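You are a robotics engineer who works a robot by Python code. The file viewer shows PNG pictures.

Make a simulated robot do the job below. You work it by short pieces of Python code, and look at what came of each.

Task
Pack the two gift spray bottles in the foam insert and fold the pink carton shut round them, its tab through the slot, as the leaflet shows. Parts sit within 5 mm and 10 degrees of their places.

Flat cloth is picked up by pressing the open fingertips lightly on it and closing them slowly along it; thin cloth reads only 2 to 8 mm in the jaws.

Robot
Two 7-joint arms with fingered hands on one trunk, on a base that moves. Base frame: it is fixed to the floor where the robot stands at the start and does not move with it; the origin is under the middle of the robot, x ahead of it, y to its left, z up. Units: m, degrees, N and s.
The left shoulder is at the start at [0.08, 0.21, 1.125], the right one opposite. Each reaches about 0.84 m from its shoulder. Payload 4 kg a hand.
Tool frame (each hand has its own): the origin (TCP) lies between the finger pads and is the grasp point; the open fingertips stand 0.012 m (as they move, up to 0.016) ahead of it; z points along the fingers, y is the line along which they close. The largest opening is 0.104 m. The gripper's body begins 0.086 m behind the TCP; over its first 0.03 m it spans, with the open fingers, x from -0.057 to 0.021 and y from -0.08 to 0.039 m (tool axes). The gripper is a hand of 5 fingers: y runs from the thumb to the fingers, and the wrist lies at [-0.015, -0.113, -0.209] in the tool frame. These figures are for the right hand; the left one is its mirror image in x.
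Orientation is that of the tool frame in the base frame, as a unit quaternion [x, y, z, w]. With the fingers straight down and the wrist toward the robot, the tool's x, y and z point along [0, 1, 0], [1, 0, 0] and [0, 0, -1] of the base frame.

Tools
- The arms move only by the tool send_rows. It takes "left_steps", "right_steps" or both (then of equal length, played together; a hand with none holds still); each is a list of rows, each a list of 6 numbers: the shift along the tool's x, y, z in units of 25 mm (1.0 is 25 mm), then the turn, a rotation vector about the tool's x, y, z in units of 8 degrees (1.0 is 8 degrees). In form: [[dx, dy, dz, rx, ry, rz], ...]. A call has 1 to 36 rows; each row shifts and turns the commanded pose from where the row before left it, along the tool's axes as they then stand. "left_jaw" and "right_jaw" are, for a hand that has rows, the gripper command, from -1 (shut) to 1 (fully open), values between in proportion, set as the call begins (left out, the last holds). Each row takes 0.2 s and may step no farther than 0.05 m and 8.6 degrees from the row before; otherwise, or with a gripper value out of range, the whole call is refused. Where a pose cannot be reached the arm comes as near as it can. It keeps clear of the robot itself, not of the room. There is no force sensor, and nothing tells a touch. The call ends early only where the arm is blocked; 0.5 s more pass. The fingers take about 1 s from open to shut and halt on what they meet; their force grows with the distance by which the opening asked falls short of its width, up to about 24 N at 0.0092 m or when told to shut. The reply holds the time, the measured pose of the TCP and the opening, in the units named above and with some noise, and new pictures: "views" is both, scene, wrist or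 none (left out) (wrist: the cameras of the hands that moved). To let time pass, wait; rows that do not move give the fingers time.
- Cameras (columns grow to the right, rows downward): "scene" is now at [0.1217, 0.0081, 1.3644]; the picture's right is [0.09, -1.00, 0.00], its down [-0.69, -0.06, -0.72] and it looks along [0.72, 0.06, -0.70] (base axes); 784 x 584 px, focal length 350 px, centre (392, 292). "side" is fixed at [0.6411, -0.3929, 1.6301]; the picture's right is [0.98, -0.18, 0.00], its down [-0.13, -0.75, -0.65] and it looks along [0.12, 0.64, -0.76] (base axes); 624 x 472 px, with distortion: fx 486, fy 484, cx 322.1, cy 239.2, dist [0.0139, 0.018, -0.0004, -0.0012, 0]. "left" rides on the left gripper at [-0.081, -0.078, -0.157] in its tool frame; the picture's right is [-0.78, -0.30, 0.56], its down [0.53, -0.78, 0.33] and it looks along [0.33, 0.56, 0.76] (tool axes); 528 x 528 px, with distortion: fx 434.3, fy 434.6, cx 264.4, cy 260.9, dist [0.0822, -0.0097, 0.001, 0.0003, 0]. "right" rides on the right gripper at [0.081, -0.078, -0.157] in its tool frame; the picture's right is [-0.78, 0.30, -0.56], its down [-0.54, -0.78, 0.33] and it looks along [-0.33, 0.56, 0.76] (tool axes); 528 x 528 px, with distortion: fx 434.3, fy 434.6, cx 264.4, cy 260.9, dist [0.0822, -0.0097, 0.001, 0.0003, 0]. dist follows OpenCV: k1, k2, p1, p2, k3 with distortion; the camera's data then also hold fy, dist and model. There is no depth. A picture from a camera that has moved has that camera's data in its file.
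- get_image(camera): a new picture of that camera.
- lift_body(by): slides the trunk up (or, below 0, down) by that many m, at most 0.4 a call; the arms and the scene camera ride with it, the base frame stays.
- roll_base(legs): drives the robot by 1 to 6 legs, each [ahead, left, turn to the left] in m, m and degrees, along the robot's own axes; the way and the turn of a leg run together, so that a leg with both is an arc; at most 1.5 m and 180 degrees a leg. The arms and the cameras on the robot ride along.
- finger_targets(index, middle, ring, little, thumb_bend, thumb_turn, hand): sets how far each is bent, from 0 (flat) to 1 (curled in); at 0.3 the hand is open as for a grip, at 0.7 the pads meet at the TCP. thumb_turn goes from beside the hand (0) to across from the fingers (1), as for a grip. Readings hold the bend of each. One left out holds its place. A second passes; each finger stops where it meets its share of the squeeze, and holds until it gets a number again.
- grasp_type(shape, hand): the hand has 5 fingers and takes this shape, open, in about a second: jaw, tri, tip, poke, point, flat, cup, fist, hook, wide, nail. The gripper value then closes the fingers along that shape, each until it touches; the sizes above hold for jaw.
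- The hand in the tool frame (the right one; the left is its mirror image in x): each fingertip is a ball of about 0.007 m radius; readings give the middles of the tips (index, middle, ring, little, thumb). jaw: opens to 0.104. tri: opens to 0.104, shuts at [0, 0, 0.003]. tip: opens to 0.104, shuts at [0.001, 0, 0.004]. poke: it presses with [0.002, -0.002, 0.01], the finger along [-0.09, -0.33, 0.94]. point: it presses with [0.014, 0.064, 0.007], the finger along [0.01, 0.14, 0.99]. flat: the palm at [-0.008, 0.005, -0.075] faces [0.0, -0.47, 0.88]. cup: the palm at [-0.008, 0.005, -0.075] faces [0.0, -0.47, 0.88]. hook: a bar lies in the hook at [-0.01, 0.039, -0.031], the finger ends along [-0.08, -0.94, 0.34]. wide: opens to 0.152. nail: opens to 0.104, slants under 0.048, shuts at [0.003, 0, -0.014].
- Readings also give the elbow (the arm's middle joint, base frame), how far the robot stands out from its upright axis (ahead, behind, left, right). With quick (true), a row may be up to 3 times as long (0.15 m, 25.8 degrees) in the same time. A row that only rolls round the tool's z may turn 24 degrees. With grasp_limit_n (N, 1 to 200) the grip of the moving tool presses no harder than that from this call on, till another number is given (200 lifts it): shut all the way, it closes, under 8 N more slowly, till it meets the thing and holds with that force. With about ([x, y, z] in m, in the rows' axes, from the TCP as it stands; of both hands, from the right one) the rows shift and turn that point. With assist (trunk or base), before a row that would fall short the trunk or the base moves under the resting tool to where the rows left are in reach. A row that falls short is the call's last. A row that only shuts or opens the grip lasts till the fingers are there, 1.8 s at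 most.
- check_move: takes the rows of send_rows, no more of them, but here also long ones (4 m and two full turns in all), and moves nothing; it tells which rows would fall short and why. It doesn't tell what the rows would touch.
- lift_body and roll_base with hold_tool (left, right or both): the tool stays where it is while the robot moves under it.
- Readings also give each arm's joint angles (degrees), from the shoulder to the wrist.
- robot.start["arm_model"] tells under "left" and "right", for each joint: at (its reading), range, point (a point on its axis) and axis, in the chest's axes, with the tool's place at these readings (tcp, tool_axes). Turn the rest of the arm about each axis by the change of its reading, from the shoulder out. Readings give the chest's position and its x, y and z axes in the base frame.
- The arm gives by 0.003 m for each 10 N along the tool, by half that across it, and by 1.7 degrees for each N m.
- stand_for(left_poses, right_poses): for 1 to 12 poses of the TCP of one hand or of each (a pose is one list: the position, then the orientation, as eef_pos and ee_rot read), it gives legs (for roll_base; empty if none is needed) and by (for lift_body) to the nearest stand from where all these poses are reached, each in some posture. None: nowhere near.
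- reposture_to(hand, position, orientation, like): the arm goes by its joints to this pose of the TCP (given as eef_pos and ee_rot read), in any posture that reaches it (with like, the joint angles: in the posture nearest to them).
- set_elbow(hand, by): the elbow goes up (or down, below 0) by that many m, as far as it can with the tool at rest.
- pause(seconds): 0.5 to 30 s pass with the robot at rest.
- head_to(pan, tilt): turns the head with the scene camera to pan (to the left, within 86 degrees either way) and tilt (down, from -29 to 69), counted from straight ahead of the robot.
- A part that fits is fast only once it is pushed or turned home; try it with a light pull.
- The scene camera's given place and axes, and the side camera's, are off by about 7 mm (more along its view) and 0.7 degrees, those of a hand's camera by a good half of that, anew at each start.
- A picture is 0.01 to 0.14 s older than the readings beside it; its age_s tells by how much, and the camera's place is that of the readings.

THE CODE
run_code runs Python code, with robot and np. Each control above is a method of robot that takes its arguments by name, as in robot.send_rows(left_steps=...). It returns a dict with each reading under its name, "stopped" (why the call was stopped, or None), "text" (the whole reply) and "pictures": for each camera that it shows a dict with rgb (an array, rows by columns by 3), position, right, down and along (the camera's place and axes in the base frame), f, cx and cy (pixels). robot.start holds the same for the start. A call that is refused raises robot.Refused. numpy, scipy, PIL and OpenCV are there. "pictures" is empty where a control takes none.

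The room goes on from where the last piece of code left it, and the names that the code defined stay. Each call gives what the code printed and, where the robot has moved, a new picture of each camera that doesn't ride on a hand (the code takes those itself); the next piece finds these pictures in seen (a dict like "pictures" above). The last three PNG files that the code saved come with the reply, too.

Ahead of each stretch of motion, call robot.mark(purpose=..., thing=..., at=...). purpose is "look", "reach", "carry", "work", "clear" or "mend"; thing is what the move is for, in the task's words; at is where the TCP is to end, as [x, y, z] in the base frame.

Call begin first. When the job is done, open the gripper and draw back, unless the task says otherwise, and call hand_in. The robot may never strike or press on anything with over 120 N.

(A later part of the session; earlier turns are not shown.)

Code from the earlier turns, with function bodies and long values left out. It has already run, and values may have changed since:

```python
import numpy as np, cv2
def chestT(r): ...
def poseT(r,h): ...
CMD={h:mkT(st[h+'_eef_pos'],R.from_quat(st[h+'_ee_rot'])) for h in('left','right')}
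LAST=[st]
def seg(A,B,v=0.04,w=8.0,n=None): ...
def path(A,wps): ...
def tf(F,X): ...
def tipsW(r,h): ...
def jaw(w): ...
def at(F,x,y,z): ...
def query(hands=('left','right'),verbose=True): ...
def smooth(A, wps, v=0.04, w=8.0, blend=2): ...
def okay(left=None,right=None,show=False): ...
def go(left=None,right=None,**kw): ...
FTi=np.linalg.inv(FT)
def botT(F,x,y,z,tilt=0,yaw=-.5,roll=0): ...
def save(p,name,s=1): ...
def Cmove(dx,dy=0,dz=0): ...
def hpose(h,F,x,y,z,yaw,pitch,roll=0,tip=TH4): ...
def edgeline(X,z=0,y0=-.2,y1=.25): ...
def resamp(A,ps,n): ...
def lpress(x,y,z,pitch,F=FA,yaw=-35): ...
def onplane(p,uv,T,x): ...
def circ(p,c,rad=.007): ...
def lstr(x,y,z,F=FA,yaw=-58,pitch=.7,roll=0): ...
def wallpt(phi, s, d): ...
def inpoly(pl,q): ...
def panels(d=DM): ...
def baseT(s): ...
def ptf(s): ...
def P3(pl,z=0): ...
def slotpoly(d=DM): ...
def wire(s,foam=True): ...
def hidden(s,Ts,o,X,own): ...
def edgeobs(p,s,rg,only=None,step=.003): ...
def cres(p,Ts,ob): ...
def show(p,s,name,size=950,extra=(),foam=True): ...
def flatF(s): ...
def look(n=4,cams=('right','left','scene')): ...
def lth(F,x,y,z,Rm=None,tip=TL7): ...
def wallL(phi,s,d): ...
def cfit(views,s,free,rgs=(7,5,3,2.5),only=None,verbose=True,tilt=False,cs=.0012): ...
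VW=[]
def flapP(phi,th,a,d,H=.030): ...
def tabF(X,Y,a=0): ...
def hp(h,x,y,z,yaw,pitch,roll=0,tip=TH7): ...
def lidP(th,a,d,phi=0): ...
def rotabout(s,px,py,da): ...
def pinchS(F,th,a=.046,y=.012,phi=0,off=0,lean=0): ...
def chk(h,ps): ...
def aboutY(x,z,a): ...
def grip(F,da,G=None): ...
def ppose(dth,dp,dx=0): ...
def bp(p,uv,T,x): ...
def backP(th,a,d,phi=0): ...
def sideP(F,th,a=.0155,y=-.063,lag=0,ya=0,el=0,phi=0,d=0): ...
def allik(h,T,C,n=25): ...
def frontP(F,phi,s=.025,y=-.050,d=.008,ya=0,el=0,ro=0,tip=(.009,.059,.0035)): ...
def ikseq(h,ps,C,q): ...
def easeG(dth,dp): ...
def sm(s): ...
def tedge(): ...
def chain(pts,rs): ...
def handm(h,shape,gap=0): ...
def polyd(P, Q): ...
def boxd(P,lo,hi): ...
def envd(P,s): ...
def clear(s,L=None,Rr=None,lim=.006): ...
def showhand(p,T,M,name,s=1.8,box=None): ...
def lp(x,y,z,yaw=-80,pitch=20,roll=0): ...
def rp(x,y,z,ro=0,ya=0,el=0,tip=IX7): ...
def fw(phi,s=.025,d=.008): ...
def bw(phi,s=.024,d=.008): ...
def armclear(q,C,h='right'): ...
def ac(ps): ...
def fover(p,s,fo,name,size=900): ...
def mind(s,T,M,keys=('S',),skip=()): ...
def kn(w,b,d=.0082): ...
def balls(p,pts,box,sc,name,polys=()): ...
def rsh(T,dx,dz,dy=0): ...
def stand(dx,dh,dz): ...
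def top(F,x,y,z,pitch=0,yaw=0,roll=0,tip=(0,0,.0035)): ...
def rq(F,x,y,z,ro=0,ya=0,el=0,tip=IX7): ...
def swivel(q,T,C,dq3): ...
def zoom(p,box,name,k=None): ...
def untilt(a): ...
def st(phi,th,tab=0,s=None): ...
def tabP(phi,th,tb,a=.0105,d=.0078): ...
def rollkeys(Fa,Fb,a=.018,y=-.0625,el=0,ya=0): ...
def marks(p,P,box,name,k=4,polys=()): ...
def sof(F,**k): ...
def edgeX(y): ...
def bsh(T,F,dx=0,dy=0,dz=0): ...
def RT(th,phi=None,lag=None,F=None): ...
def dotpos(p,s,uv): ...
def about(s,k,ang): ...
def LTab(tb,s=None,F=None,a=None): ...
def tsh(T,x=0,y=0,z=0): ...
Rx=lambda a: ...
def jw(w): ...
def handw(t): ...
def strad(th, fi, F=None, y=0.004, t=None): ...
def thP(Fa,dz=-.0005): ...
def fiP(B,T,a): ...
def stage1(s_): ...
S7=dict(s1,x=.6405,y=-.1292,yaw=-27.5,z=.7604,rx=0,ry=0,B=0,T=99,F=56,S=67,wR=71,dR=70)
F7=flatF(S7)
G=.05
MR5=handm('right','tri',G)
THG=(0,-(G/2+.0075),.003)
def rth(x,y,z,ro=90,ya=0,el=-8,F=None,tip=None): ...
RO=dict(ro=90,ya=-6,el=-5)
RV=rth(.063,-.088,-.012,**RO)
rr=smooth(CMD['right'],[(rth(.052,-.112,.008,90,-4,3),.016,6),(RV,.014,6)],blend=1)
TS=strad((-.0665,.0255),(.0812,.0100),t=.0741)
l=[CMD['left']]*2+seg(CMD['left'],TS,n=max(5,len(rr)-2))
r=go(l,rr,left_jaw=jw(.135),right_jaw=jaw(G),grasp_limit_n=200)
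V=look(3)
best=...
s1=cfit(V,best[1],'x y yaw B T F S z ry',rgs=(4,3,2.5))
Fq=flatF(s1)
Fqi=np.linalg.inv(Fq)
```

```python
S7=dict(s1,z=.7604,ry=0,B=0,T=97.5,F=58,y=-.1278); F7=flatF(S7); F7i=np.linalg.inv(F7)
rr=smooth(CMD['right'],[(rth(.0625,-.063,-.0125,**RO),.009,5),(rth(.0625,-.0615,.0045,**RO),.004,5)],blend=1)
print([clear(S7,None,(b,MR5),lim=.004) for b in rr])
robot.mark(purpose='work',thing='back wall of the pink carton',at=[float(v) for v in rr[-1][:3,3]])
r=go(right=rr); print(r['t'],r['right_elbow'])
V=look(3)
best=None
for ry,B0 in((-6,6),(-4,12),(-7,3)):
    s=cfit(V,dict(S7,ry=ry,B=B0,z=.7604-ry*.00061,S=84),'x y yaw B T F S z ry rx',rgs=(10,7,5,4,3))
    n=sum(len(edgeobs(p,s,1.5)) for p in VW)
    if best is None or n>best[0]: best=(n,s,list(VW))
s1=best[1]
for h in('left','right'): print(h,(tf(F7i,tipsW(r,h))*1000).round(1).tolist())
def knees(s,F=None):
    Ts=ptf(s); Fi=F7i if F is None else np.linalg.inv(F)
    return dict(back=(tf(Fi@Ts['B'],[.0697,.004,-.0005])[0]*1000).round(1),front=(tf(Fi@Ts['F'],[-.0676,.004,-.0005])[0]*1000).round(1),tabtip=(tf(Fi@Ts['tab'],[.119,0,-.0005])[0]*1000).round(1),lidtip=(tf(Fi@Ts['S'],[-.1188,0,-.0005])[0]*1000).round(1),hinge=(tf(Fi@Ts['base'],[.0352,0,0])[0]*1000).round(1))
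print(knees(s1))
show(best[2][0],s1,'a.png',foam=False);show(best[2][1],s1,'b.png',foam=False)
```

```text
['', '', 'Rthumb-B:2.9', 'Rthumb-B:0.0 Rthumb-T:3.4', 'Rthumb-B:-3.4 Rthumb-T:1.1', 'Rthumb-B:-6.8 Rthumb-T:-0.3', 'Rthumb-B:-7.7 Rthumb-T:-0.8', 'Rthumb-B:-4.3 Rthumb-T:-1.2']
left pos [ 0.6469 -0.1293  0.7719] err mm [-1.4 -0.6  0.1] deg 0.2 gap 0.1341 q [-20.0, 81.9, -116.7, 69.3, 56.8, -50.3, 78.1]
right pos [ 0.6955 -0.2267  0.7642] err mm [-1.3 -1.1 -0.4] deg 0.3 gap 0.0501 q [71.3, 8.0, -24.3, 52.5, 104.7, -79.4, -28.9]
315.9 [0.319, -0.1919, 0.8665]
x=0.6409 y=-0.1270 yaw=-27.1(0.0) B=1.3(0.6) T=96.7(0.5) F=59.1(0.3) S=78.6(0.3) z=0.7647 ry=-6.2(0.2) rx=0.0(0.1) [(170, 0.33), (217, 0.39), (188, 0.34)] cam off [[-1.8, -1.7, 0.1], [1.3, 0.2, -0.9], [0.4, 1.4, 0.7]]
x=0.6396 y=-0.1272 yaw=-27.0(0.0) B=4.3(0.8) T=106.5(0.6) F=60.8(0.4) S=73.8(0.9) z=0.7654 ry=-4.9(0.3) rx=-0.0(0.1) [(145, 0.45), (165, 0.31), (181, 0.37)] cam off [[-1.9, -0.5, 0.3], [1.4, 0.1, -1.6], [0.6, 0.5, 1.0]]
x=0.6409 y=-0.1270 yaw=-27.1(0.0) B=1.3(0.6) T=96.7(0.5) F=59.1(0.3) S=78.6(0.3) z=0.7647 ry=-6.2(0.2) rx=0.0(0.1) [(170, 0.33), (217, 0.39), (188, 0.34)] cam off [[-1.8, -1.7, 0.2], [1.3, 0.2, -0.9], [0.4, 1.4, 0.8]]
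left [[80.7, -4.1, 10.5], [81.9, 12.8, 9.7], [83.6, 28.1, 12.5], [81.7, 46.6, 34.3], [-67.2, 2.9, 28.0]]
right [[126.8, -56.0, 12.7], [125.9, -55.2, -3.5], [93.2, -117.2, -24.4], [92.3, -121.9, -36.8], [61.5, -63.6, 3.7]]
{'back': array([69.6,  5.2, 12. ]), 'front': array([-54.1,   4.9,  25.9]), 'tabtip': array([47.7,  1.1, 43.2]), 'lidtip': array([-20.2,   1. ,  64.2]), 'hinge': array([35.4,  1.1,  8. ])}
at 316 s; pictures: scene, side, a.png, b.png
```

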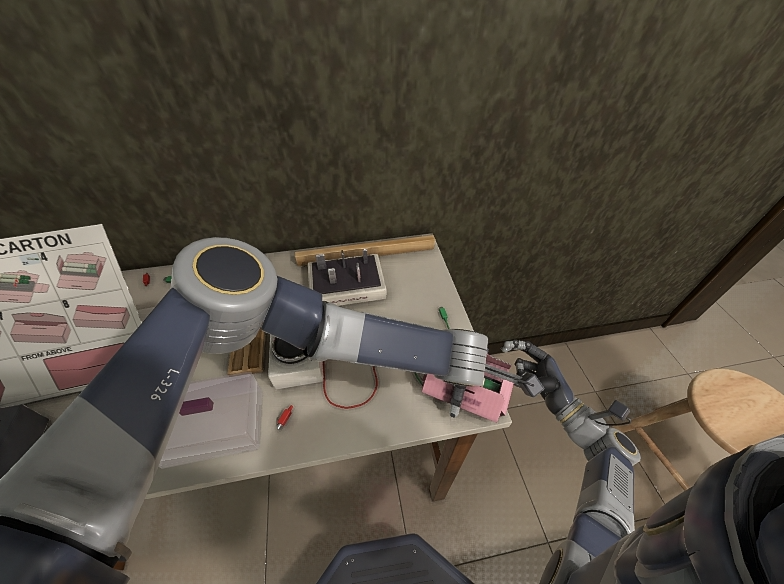

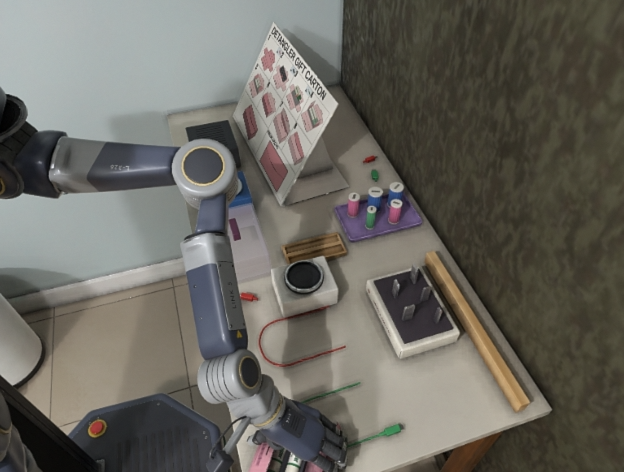

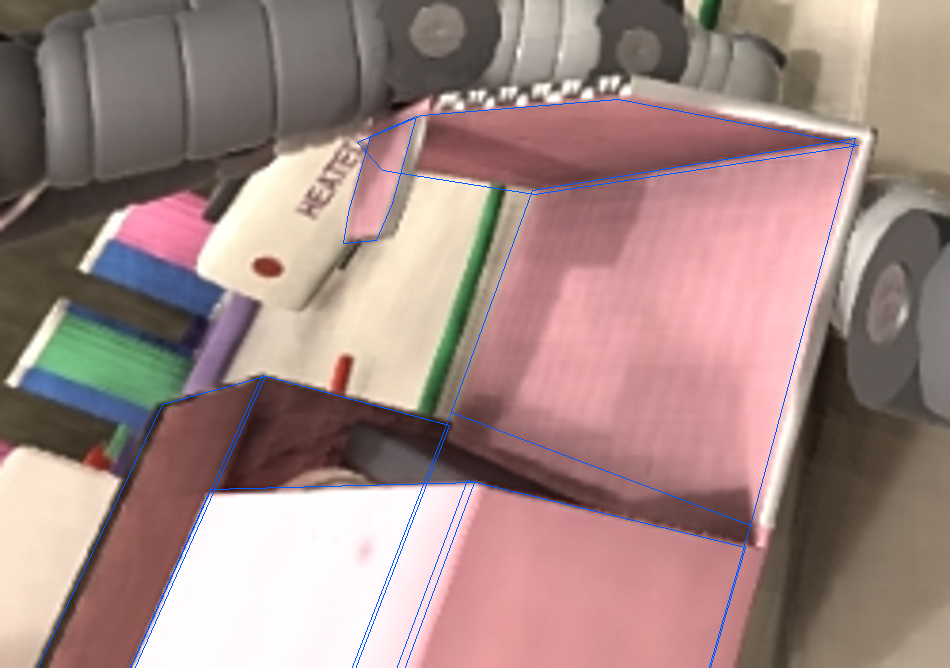

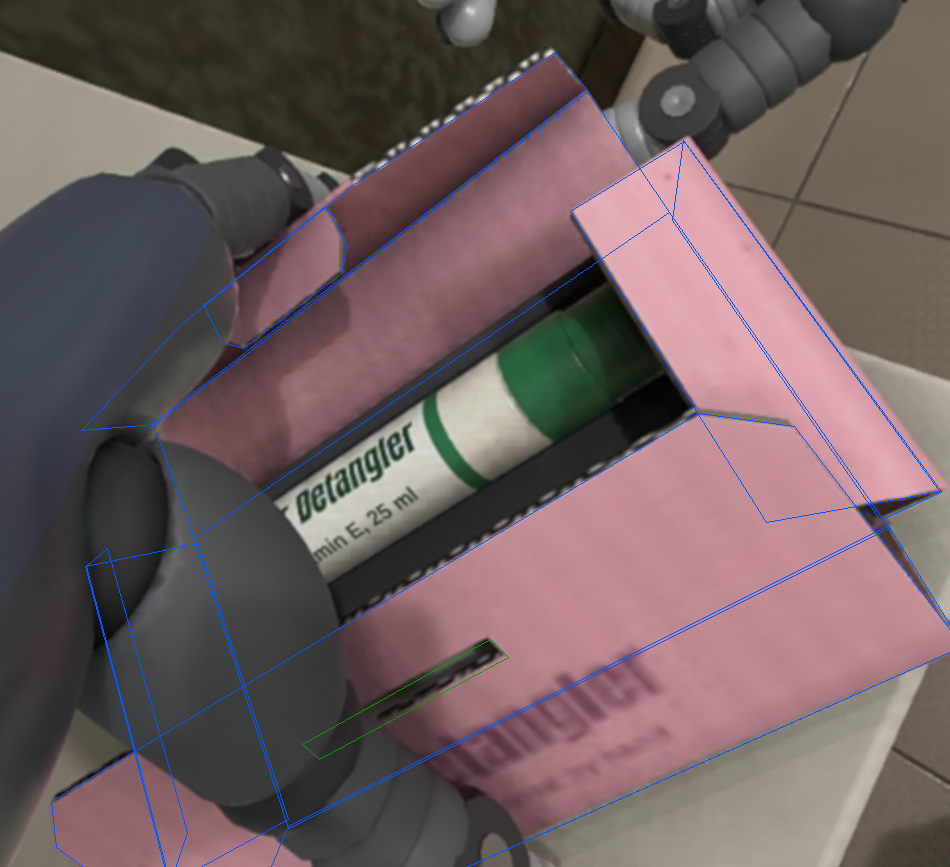

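```python
K_=np.array([[1,70,7,24.5,11.5,62,8.5],[3,67,8.5,26.5,12,62,9],[6,63,10.3,29,13,61.5,10.5],[12,60.5,9,29.5,17,60.5,13],[18,58.8,7.3,29.5,20.5,59.5,15]])
l=[];rr=[]
for i in range(1,19):
    t,xc,zt,zf,px,pz=[np.interp(i,K_[:,0],K_[:,j])/1000 for j in range(1,7)]
    l.append(strad((xc-t,zt),(xc+t,zf),t=t)); rr.append(rth(px,-.0615,pz,**RO))
r=go(seg(CMD['left'],strad((-.0665,.0245),(.0812,.0105),t=.0741),n=2),seg(CMD['right'],rth(.062,-.0615,.0085,**RO),n=2))
r=go(l,rr,left_jaw=jw(.103),grasp_limit_n=6.5); print(r['t'],np.round(np.array(r['left_fingertips'])*1000,1).tolist())
V=look(2)
best=None
for ry,B0,F0 in((0,46,75),(-4,35,75),(-8,25,76),(-10,10,76)):
    s=cfit(V,dict(S7,ry=ry,B=B0,z=.7604-ry*.00061,S=66,F=F0,dR=74),'x y yaw B T F S z ry',rgs=(10,7,5,4,3))
    n=sum(len(edgeobs(p,s,1.5)) for p in VW)
    if best is None or n>best[0]: best=(n,s,list(VW))
s1=best[1]
for h in('left','right'): print(h,(tf(F7i,tipsW(r,h))*1000).round(1).tolist())
print(knees(s1))
show(best[2][0],s1,'a.png',foam=False);show(best[2][1],s1,'b.png',foam=False)
```

```text
left pos [ 0.6469 -0.1288  0.7711] err mm [-1.  -1.5 -0.4] deg 0.3 gap 0.135 q [-19.8, 81.8, -116.9, 69.9, 55.7, -50.4, 79.0]
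right pos [ 0.6957 -0.2251  0.7687] err mm [-0.6  0.3  0.1] deg 0.3 gap 0.0502 q [71.5, 7.5, -24.2, 53.7, 104.3, -79.4, -28.1]
left pos [ 0.6474 -0.1267  0.7882] err mm [-1.2  1.  -0.5] deg 0.3 gap 0.1133 q [-18.6, 83.4, -115.6, 72.5, 54.9, -51.9, 79.6]
right pos [ 0.6918 -0.2246  0.7753] err mm [-2.3 -0.4  0.2] deg 0.4 gap 0.0501 q [72.1, 6.5, -23.9, 56.2, 102.9, -80.0, -26.3]
320.8 [[-5.9, 64.0, -1.6], [11.4, 59.7, 3.5], [27.8, 64.3, -2.3], [43.4, 58.3, -19.9], [-0.2, -61.0, 0.2]]
x=0.6380 y=-0.1273 yaw=-26.0(0.1) B=44.9(0.7) T=99.7(1.0) F=63.5(0.6) S=59.5(0.4) z=0.7619 ry=2.2(0.3) [(95, 0.98), (132, 0.3), (212, 0.35)] cam off [[3.1, -1.4, -0.1], [-1.7, -0.2, 1.0], [-1.3, 1.6, -1.0]]
x=0.6394 y=-0.1282 yaw=-26.0(0.1) B=18.3(0.6) T=115.7(0.6) F=74.4(0.6) S=61.4(0.4) z=0.7686 ry=-11.0(0.3) [(131, 0.6), (174, 0.51), (238, 0.34)] cam off [[1.4, -0.1, 1.5], [-0.2, -0.2, -1.5], [-1.2, 0.3, -0.5]]
x=0.6392 y=-0.1279 yaw=-26.1(0.1) B=30.8(0.5) T=88.7(0.6) F=78.5(0.3) S=58.8(0.3) z=0.7679 ry=-12.6(0.2) [(119, 0.76), (171, 0.44), (240, 0.48)] cam off [[0.1, -0.3, 2.1], [0.9, -0.4, -2.5], [-1.0, 0.8, 0.2]]
x=0.6395 y=-0.1272 yaw=-26.1(0.1) B=11.9(0.6) T=99.5(0.5) F=78.0(0.3) S=59.5(0.3) z=0.7686 ry=-12.7(0.2) [(166, 0.48), (175, 0.51), (235, 0.41)] cam off [[-0.2, -1.7, 1.9], [0.9, 0.4, -2.2], [-0.7, 1.3, 0.1]]
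left [[69.9, -1.8, 24.4], [65.3, 15.5, 19.7], [70.4, 31.9, 25.2], [65.8, 47.5, 43.2], [-54.8, 4.3, 32.3]]
right [[122.5, -55.5, 23.7], [121.6, -54.7, 7.6], [89.5, -117.0, -13.3], [88.6, -121.7, -25.7], [57.2, -62.8, 16.1]]
{'back': array([64.9,  5.5, 29.8]), 'front': array([-48.6,   3.3,  29.4]), 'tabtip': array([33.8,  0.9, 51.6]), 'lidtip': array([-19.4,  -0.1,  71.5]), 'hinge': array([33.5,  0.9, 15.9])}
at 321 s; pictures: scene, side, a.png, b.png
```

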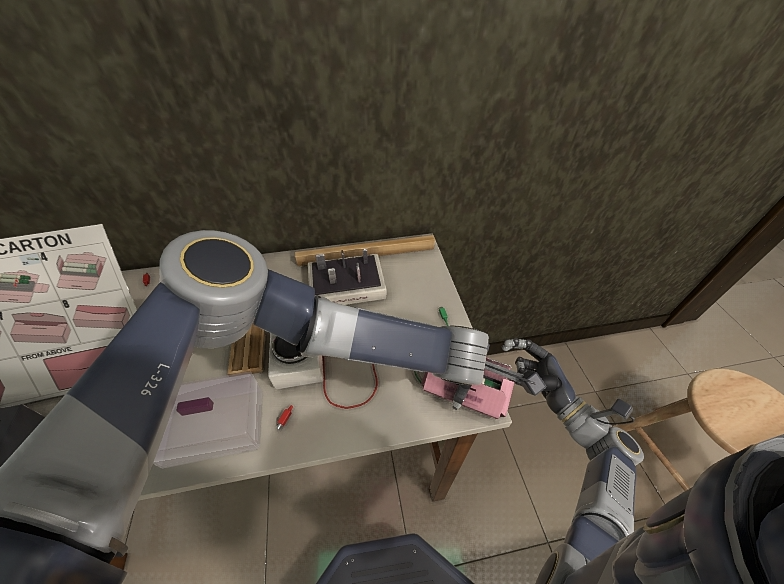

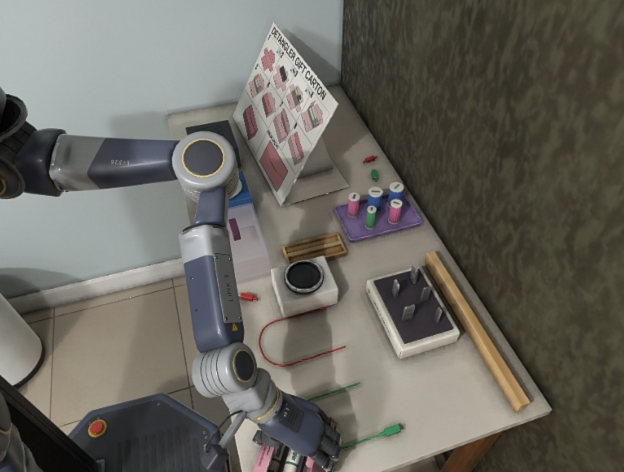

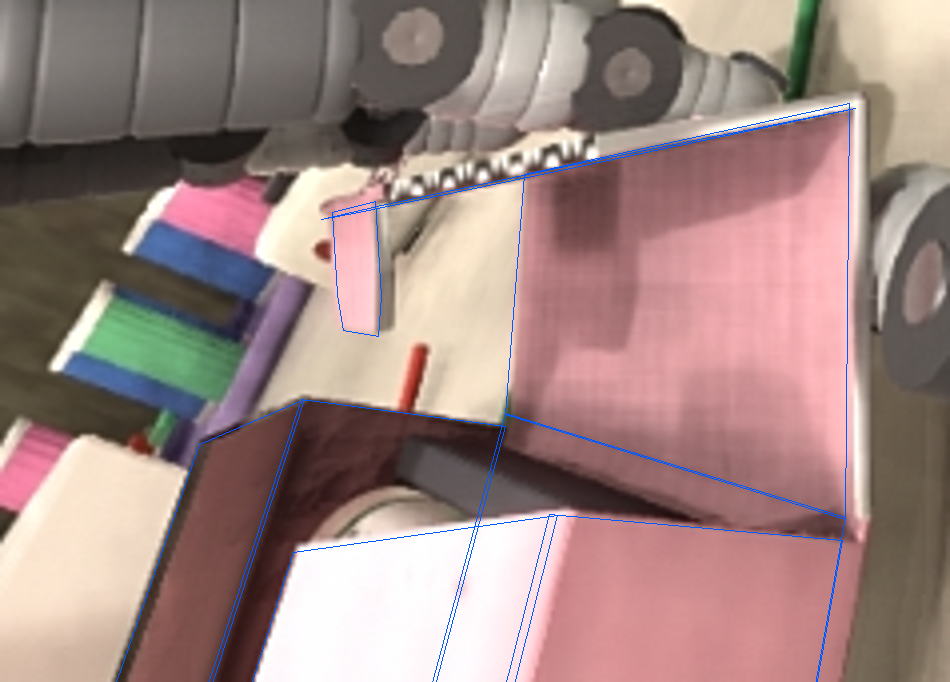

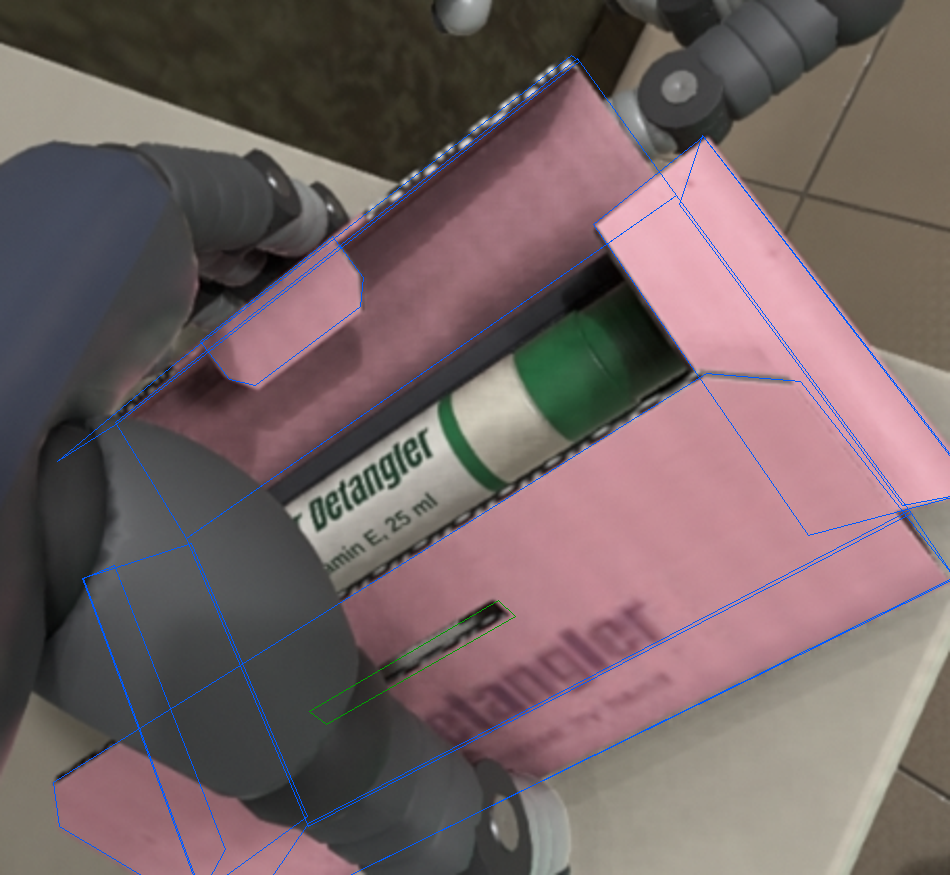

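```python
T1=strad((.0073-.0575,.0325),(.0073+.0575,.0205),t=.0575)
l=seg(CMD['left'],T1,n=14); rr=seg(CMD['right'],rth(.063,-.0615,.0115,**RO),n=6)
r=go(l,rr,left_jaw=jw(.099),grasp_limit_n=10.5); print(r['t'],np.round(np.array(r['left_fingertips'])*1000,1).tolist())
def multi(V,base,inits,free,rgs=(10,7,5,4,3)):
    best=None
    for d in inits:
        s=dict(base,**d)
        if 'ry' in d: s['z']=.7604+abs(d['ry'])*.00061
        s=cfit(V,s,free,rgs=rgs); n=sum(len(edgeobs(p,s,1.5)) for p in VW)
        if best is None or n>best[0]: best=(n,s,list(VW))
    VW[:]=best[2]; return best[1]
V=look(2)
s1=multi(V,dict(s1,T=98,S=60,dR=76),[dict(ry=0,B=45,F=78),dict(ry=-4,B=35,F=80),dict(ry=-8,B=24,F=84,S=54)],'x y yaw B T F S z ry')
for h in('left','right'): print(h,(tf(F7i,tipsW(r,h))*1000).round(1).tolist())
print(knees(s1))
show(VW[0],s1,'a.png',foam=False);show(VW[1],s1,'b.png',foam=False)
```

```text
left pos [ 0.6461 -0.1289  0.7905] err mm [-2.6 -1.2  0.3] deg 0.4 gap 0.0924 q [-18.9, 84.5, -115.7, 71.6, 59.0, -51.7, 77.0]
right pos [ 0.6941 -0.2264  0.7721] err mm [-3.1 -0.5  0.5] deg 0.4 gap 0.0501 q [71.7, 7.3, -24.0, 55.1, 103.5, -79.8, -26.8]
324.1 [[-6.2, 54.7, 3.5], [11.2, 51.2, 3.4], [28.2, 66.2, -3.5], [43.4, 58.3, -19.9], [-0.4, -57.2, 2.3]]
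x=0.6369 y=-0.1269 yaw=-25.9(0.1) B=41.8(0.4) T=96.5(0.5) F=77.7(0.3) S=60.3(0.3) z=0.7615 ry=-0.3(0.2) [(152, 0.99), (162, 0.31), (229, 0.24)] cam off [[0.4, 0.3, -0.6], [-0.2, -0.4, 0.4], [-0.2, 0.1, 0.1]]
x=0.6364 y=-0.1271 yaw=-25.8(0.1) B=40.1(0.6) T=83.3(0.7) F=78.4(0.4) S=59.1(0.4) z=0.7619 ry=-0.1(0.2) [(127, 0.83), (177, 0.22), (224, 0.22)] cam off [[-0.1, -0.1, -0.1], [0.4, 0.3, 0.1], [-0.3, -0.2, 0.1]]
x=0.6375 y=-0.1267 yaw=-25.8(0.1) B=50.3(0.3) T=71.4(0.4) F=79.3(0.3) S=59.8(0.4) z=0.7628 ry=-1.7(0.2) [(152, 0.7), (176, 0.32), (220, 0.19)] cam off [[-1.6, -1.0, -0.0], [1.2, 0.8, -0.1], [0.5, 0.2, 0.3]]
left [[59.8, -4.7, 20.8], [56.4, 12.7, 21.2], [72.2, 29.6, 26.4], [66.2, 44.9, 43.5], [-51.3, 1.7, 33.9]]
right [[125.4, -56.0, 20.5], [124.4, -55.2, 4.4], [92.3, -117.6, -16.5], [91.5, -122.3, -28.9], [60.1, -63.4, 12.9]]
{'back': array([53.5,  5.2, 30.1]), 'front': array([-45. ,   2.8,  32.5]), 'tabtip': array([22.7,  0.4, 52.3]), 'lidtip': array([-7.2, -0.3, 67.2]), 'hinge': array([32.4,  0.7,  3.4])}
at 324 s; pictures: scene, side, a.png, b.png
```

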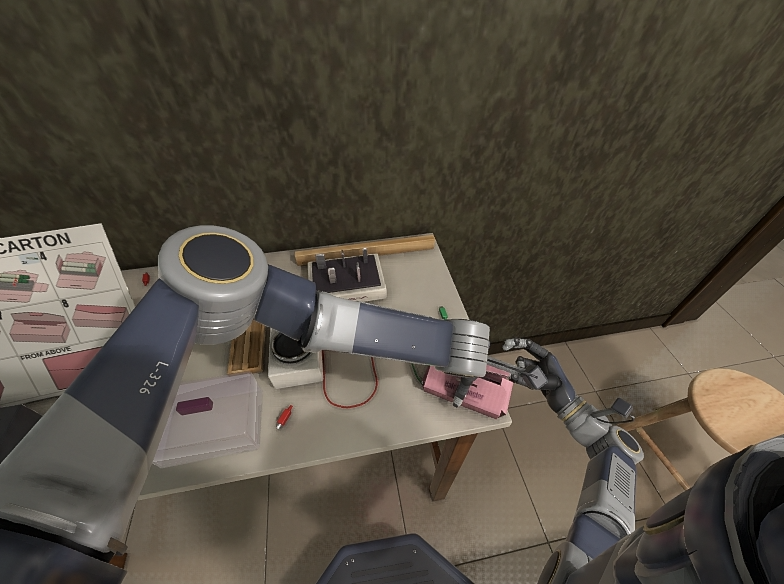

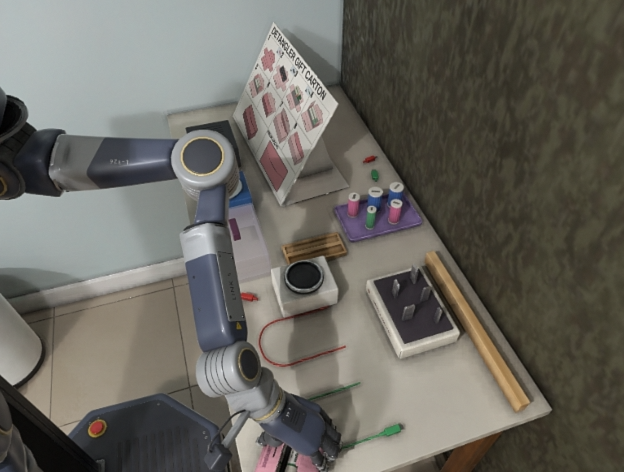

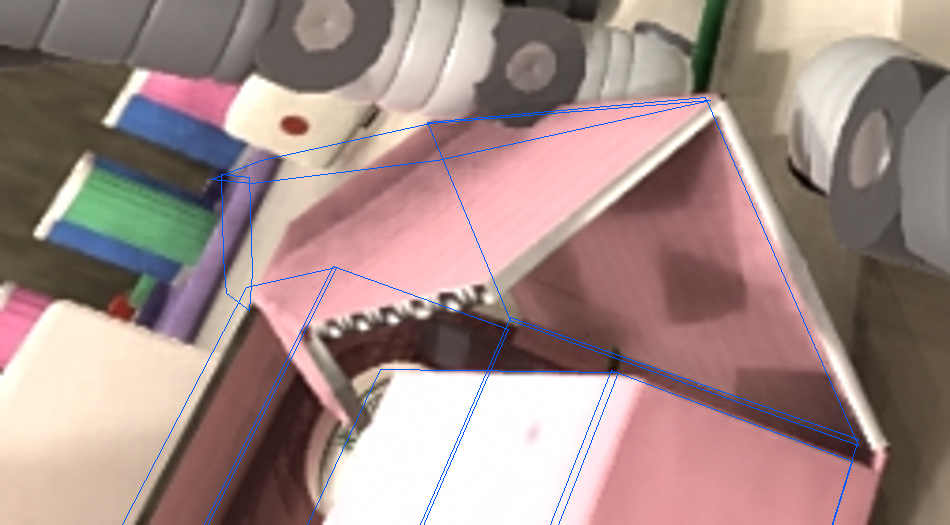

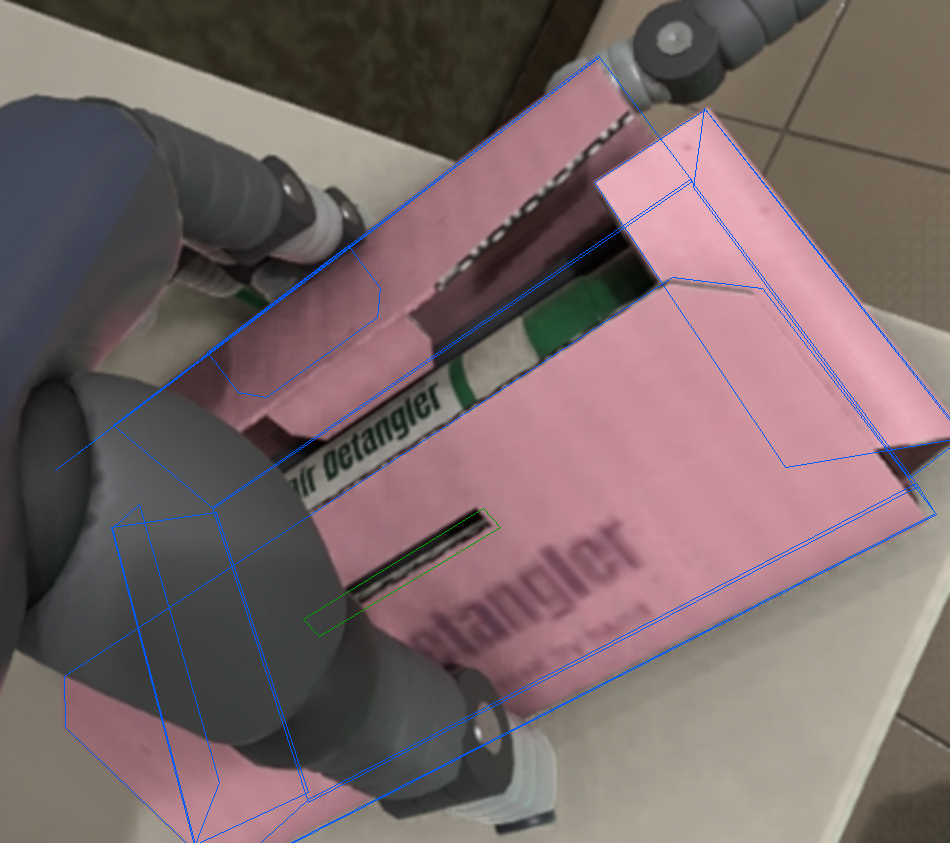

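```python
V=look(4)
s1=multi(V,dict(s1,tab=90,wR=70,dR=76),[dict(B=50,T=97),dict(B=52,T=95,ry=-1),dict(B=48,T=99,ry=-3)],'x y yaw B T F S z ry rx wR dR',rgs=(6,4,3,2.5))
s1=cfit(V,s1,'x y yaw B T tab F S z ry rx wR dR',rgs=(2.5,2,2))
print(knees(s1,flatF(s1)))
Fq=flatF(s1); Fqi=np.linalg.inv(Fq)
for h in('left','right'): print(h,(tf(Fqi,tipsW(r,h))*1000).round(1).tolist())
show(VW[0],s1,'a.png',foam=False);show(VW[1],s1,'b.png',foam=False); print(r['left_bend'])
```

```text
x=0.6378 y=-0.1268 yaw=-26.0(0.0) B=50.9(0.3) T=97.0(0.3) F=78.0(0.3) S=60.9(0.3) z=0.7623 ry=-1.1(0.2) rx=-0.6(0.1) wR=68.7(0.2) dR=81.1(1.0) [(189, 0.45), (211, 0.28), (239, 0.21)] cam off [[-0.8, -0.1, -0.5], [0.6, 0.2, -0.0], [0.3, -0.1, 0.6]]
x=0.6373 y=-0.1268 yaw=-26.0(0.1) B=50.5(0.3) T=96.8(0.4) F=78.3(0.3) S=60.9(0.3) z=0.7619 ry=-1.6(0.2) rx=0.0(0.1) wR=68.6(0.2) dR=81.1(1.1) [(156, 0.63), (212, 0.32), (240, 0.22)] cam off [[0.6, 0.3, -0.1], [-0.2, -0.0, -0.2], [-0.5, -0.3, 0.2]]
x=0.6368 y=-0.1266 yaw=-25.9(0.1) B=47.1(0.3) T=101.1(0.4) F=78.9(0.3) S=59.9(0.4) z=0.7629 ry=-1.2(0.2) rx=-0.4(0.1) wR=68.6(0.2) dR=77.7(0.9) [(158, 0.53), (204, 0.25), (239, 0.2)] cam off [[0.2, 0.2, -1.6], [0.1, 0.1, 0.9], [-0.2, -0.3, 0.6]]
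x=0.6378 y=-0.1269 yaw=-26.0(0.0) B=51.1(0.3) T=96.7(0.3) tab=90.8(0.9) F=78.0(0.3) S=61.0(0.3) z=0.7623 ry=-1.1(0.2) rx=-0.6(0.1) wR=68.6(0.2) dR=81.4(1.0) [(190, 0.39), (209, 0.22), (237, 0.17)] cam off [[-0.7, 0.0, -0.6], [0.5, 0.1, -0.1], [0.2, -0.2, 0.7]]
{'back': array([56.3,  4.3, 29.3]), 'front': array([-42.6,   4.3,  32.2]), 'tabtip': array([19. ,  0.3, 35.9]), 'lidtip': array([-4.7,  0.6, 66.6]), 'hinge': array([35.2, -0. ,  2.6])}
left [[62.2, -5.8, 20.8], [59.2, 11.7, 21.2], [75.2, 28.3, 26.4], [69.5, 43.7, 43.5], [-48.8, 2.9, 33.9]]
right [[126.6, -58.4, 20.5], [125.7, -57.6, 4.4], [92.3, -119.3, -16.5], [91.4, -124.0, -28.9], [61.2, -64.4, 12.9]]
[0.32, 0.37, 0.26, 0.29, 0.34, 0.98]
at 324 s; pictures: a.png, b.png
```

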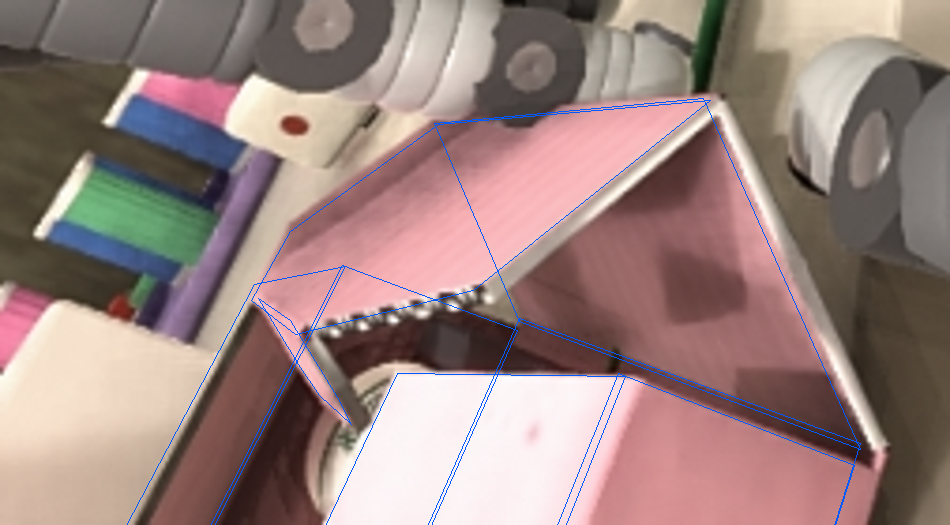

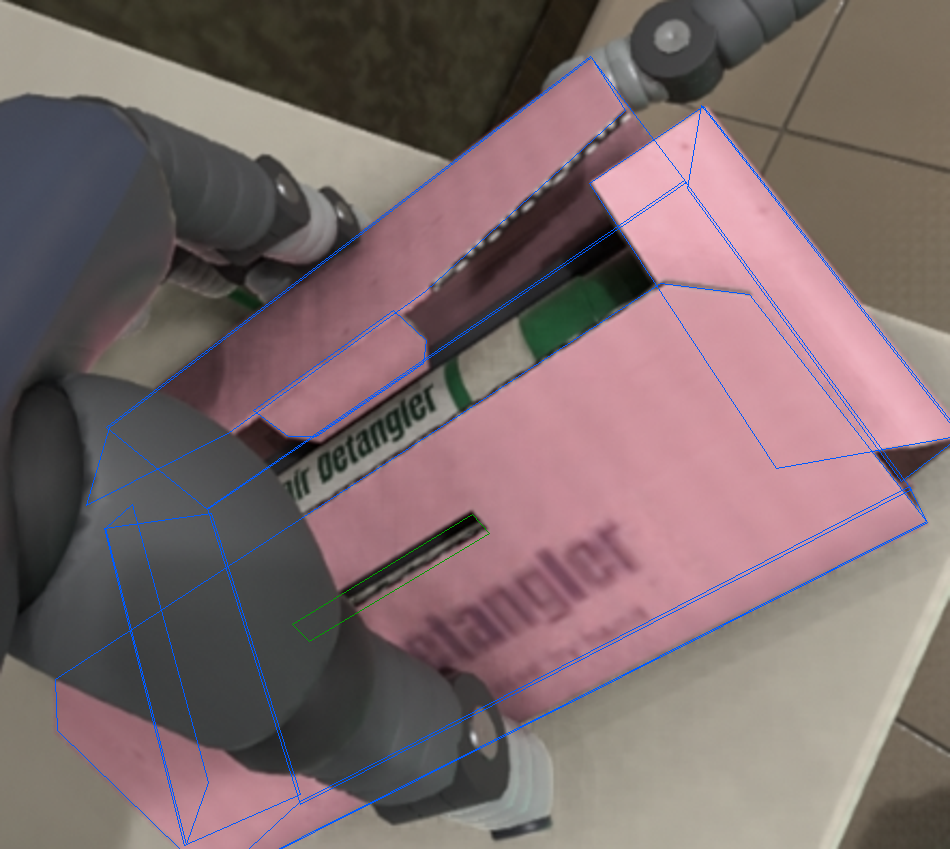

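```python
Qy=query()
for h in Qy: print(h,(poseT(r,h)[:3,3]-Qy[h][0][:3,3]).round(4))
S8=dict(s1); F8=flatF(S8); F8i=np.linalg.inv(F8); print((FTi@F8)[:3,3])
MRo=handm('right','tri',.104); THO=(0,-.0595,.003)
def lidball(Fa,Sa,a,dz=0):
    x,z=lidP(Sa,a,.0077,Fa); return x,z-.0005+dz
ML=handw(57)
for ro,ya,el in((90,0,15),(90,0,25),(90,10,20),(90,-10,20),(105,0,20),(75,0,20)):
    def P_(x,y,z): return rq(F8,x,y,z,ro,ya,el,tip=THO)
    x0,z0=lidball(78,61,.033,.0015); x1,z1=lidball(92,90,.033)
    ps=[P_(x0-.003,-.095,z0+.008),P_(x0-.002,-.057,z0+.003),P_(x1,-.057,z1)]
    pp=path(CMD['right'],[(T,.02,8) for T in ps]); a=ac(pp)
    print(ro,ya,el,a[0],a[1],chk('right',pp)[:24],'|',clear(S8,(CMD['left'],ML),(ps[1],MRo),lim=.006).replace('L','l') .split() and [x for x in clear(S8,(CMD['left'],ML),(ps[1],MRo),lim=.008).split() if 'R' in x.split(':')[0].replace('dR','').replace('wR','').replace('botR','')],'|',[x for x in clear(dict(S8,z=.7604,ry=0,rx=0,F=92,S=90,B=80,T=80,wR=66,dR=110),(CMD['left'],handw(46)),(ps[2],MRo),lim=.008).split() if 'R' in x.split(':')[0].replace('dR','').replace('wR','').replace('botR','')])
print(x0,z0,x1,z1)
```

```text
left true cmd - my cmd mm [-1.2  0.1  0.1] deg [-0.02 -0.01 -0.01] rms 0.27
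right true cmd - my cmd mm [-1.8  0.3  0.3] deg [ 0.16 -0.03 -0.08] rms 0.27
left [-0.0014 -0.0013  0.0002]
right [-0.0013 -0.0008  0.0001]
[0.0774 0.0655 0.001 ]
90 0 15 0.143 [ 77.  -9. -20.  89.  77. -76. -17.] every row is in reach | ['Rthumb-S:2.2'] | ['Rthumb-S:-0.2', 'Rthumb-dR:1.9', 'Rthumb-T:8.0']
90 0 25 0.144 [ 76. -11. -20.  96.  67. -74. -14.] every row is in reach | ['Rthumb-S:2.2'] | ['Rthumb-S:-0.2', 'Rthumb-dR:1.9', 'Rthumb-T:7.8']
90 10 20 0.144 [ 78. -18. -18.  98.  71. -68. -16.] every row is in reach | ['Rthumb-S:2.2'] | ['Rthumb-S:-0.2', 'Rthumb-dR:1.9', 'Rthumb-T:8.0']
90 -10 20 0.144 [ 75.  -3. -23.  87.  74. -81. -16.] every row is in reach | ['Rthumb-S:2.3', 'Lindex-Rindex:21.7'] | ['Rthumb-S:-0.2', 'Rthumb-dR:1.9', 'Rthumb-T:6.4']
105 0 20 0.143 [ 77.  -8. -20.  89.  81. -78. -32.] every row is in reach | ['Rthumb-S:2.2'] | ['Rthumb-S:-0.2', 'Rthumb-dR:1.9']
75 0 20 0.144 [ 76. -11. -20.  96.  62. -74.   2.] every row is in reach | ['Rthumb-S:2.2'] | ['Rthumb-S:-0.2', 'Rthumb-dR:1.9', 'Rthumb-T:7.8']
-0.02208621795622229 0.06019413796845693 -0.0008141099294579693 0.03846572196625345
at 324 s; pictures: scene, side
```

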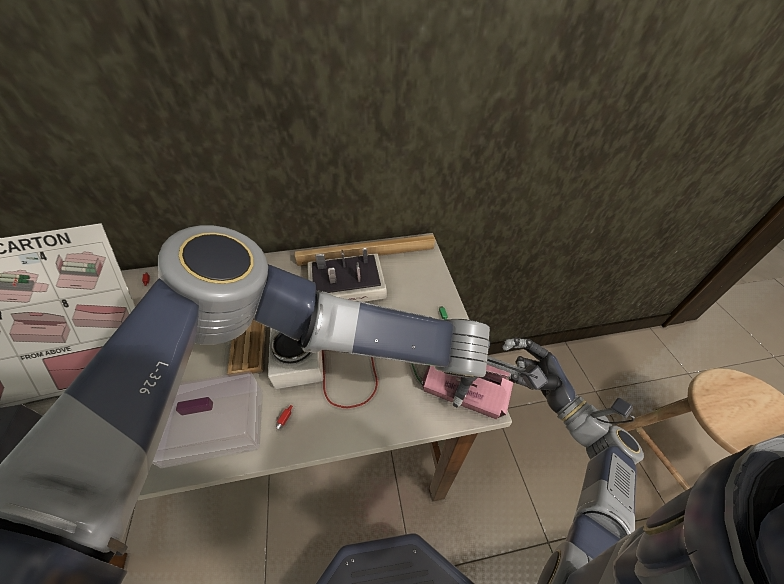

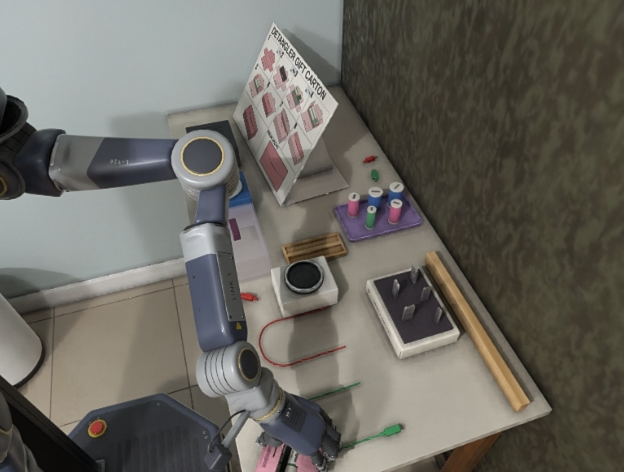

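```python
for h in Qy: CMD[h]=Qy[h][0]
PR=dict(ro=78,ya=3,el=22)
def RTh(x,y,z,F=None,**k):
    o=dict(PR,**k); return rq(F8 if F is None else F,x,y,z,o['ro'],o['ya'],o['el'],tip=THO)
A=rth(.062,-.104,.024,F=F8,ro=88,ya=-4,el=0)
r1=smooth(CMD['right'],[(rth(.064,-.085,.012,F=F8,**RO),.012,6),(A,.014,6)],blend=1)
x0,z0=lidball(78,61,.035,.0015)
TP=RTh(x0-.002,-.057,z0+.003)
r2=smooth(A,[(RTh(.005,-.108,.058,el=12,ro=84),.016,6),(RTh(x0-.003,-.088,z0+.009),.014,6),(TP,.011,6)],blend=1)
def rcl(s,TL,ML_,TR,MR_,lim=.008): return [x for x in clear(s,(TL,ML_),(TR,MR_),lim=lim).split() if 'R' in x.split(':')[0].replace('dR','').replace('wR','').replace('botR','')]
print([rcl(S8,CMD['left'],ML,T,MR5) for T in r1]); print([rcl(S8,CMD['left'],ML,T,MRo) for T in r2]); print(ac(r1+r2),okay(None,r1+r2))
robot.mark(purpose='reach',thing='slot lid of the pink carton',at=[float(v) for v in TP[:3,3]])
r=go(right=r1); r=go(right=r2,right_jaw=1,grasp_limit_n=200); print(r['t'],r['right_elbow'],np.round(np.array(r['right_fingertips'])*1000,1).tolist()[4])
V=look(3)
s1=multi(V,S8,[{},dict(B=54,F=78)],'x y yaw B T F S z ry rx wR dR',rgs=(6,4,3,2.5))
print(knees(s1,F8))
for h in('left','right'): print(h,(tf(F8i,tipsW(r,h))*1000).round(1).tolist())
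show(VW[0],s1,'a.png',foam=False);show(VW[1],s1,'b.png',foam=False)
```

```text
[[], [], [], []]
[[], [], [], [], [], [], ['Rthumb-S:7.1'], ['Rthumb-S:3.8'], ['Rthumb-S:2.2']]
(np.float64(0.14), array([ 79., -18., -19., 106.,  59., -77.,   0.]), array([ 0.28 , -0.065,  0.886])) True
left pos [ 0.6459 -0.1286  0.79  ] err mm [-1.6 -1.  -0.3] deg 0.3 gap 0.093 q [-18.9, 84.4, -115.8, 71.6, 58.8, -51.7, 77.2]
right pos [ 0.6782 -0.2624  0.7824] err mm [ 1.3  0.1 -0.9] deg 0.2 gap 0.0501 q [77.5, 7.3, -21.3, 61.4, 94.4, -83.2, -20.3]
left pos [ 0.6458 -0.1286  0.7901] err mm [-1.7 -1.  -0.2] deg 0.3 gap 0.0934 q [-19.0, 84.3, -115.8, 71.5, 58.7, -51.6, 77.3]
right pos [ 0.6401 -0.2035  0.8143] err mm [ 0.3 -0.6 -0.3] deg 0.5 gap 0.1031 q [81.2, -17.8, -20.2, 106.1, 58.9, -78.2, 0.5]
327.6 [0.2836, -0.06, 0.8861] [-0.1, -59.4, 1.9]
x=0.6353 y=-0.1253 yaw=-26.1(0.0) B=51.7(0.4) T=96.5(0.5) F=77.4(0.3) S=62.5(0.4) z=0.7621 ry=-0.3(0.2) rx=-0.2(0.1) wR=68.7(0.2) dR=80.4(1.0) [(207, 0.31), (199, 0.3), (244, 0.21)] cam off [[-0.8, 1.0, -0.5], [0.6, -0.7, 0.3], [0.2, -0.3, 0.3]]
x=0.6353 y=-0.1253 yaw=-26.1(0.0) B=51.7(0.4) T=96.5(0.5) F=77.4(0.3) S=62.5(0.4) z=0.7621 ry=-0.3(0.2) rx=-0.1(0.1) wR=68.7(0.2) dR=80.2(1.0) [(207, 0.33), (199, 0.29), (244, 0.21)] cam off [[-0.8, 1.0, -0.5], [0.6, -0.7, 0.3], [0.2, -0.3, 0.2]]
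{'back': array([53.5,  4.2, 28.6]), 'front': array([-45.4,   4.4,  32.6]), 'tabtip': array([16.2,  0.3, 35.4]), 'lidtip': array([-6.4,  0.4, 65.8]), 'hinge': array([32.3,  0.2,  1.9])}
left [[60.0, -4.8, 19.0], [58.7, 12.0, 20.8], [74.8, 28.6, 26.0], [69.0, 44.0, 43.1], [-50.2, 3.9, 35.8]]
right [[93.3, -69.5, 49.1], [90.3, -74.7, 33.3], [20.8, -127.5, 54.9], [16.5, -136.7, 46.5], [-21.9, -58.3, 65.0]]
at 328 s; pictures: scene, side, a.png, b.png
```

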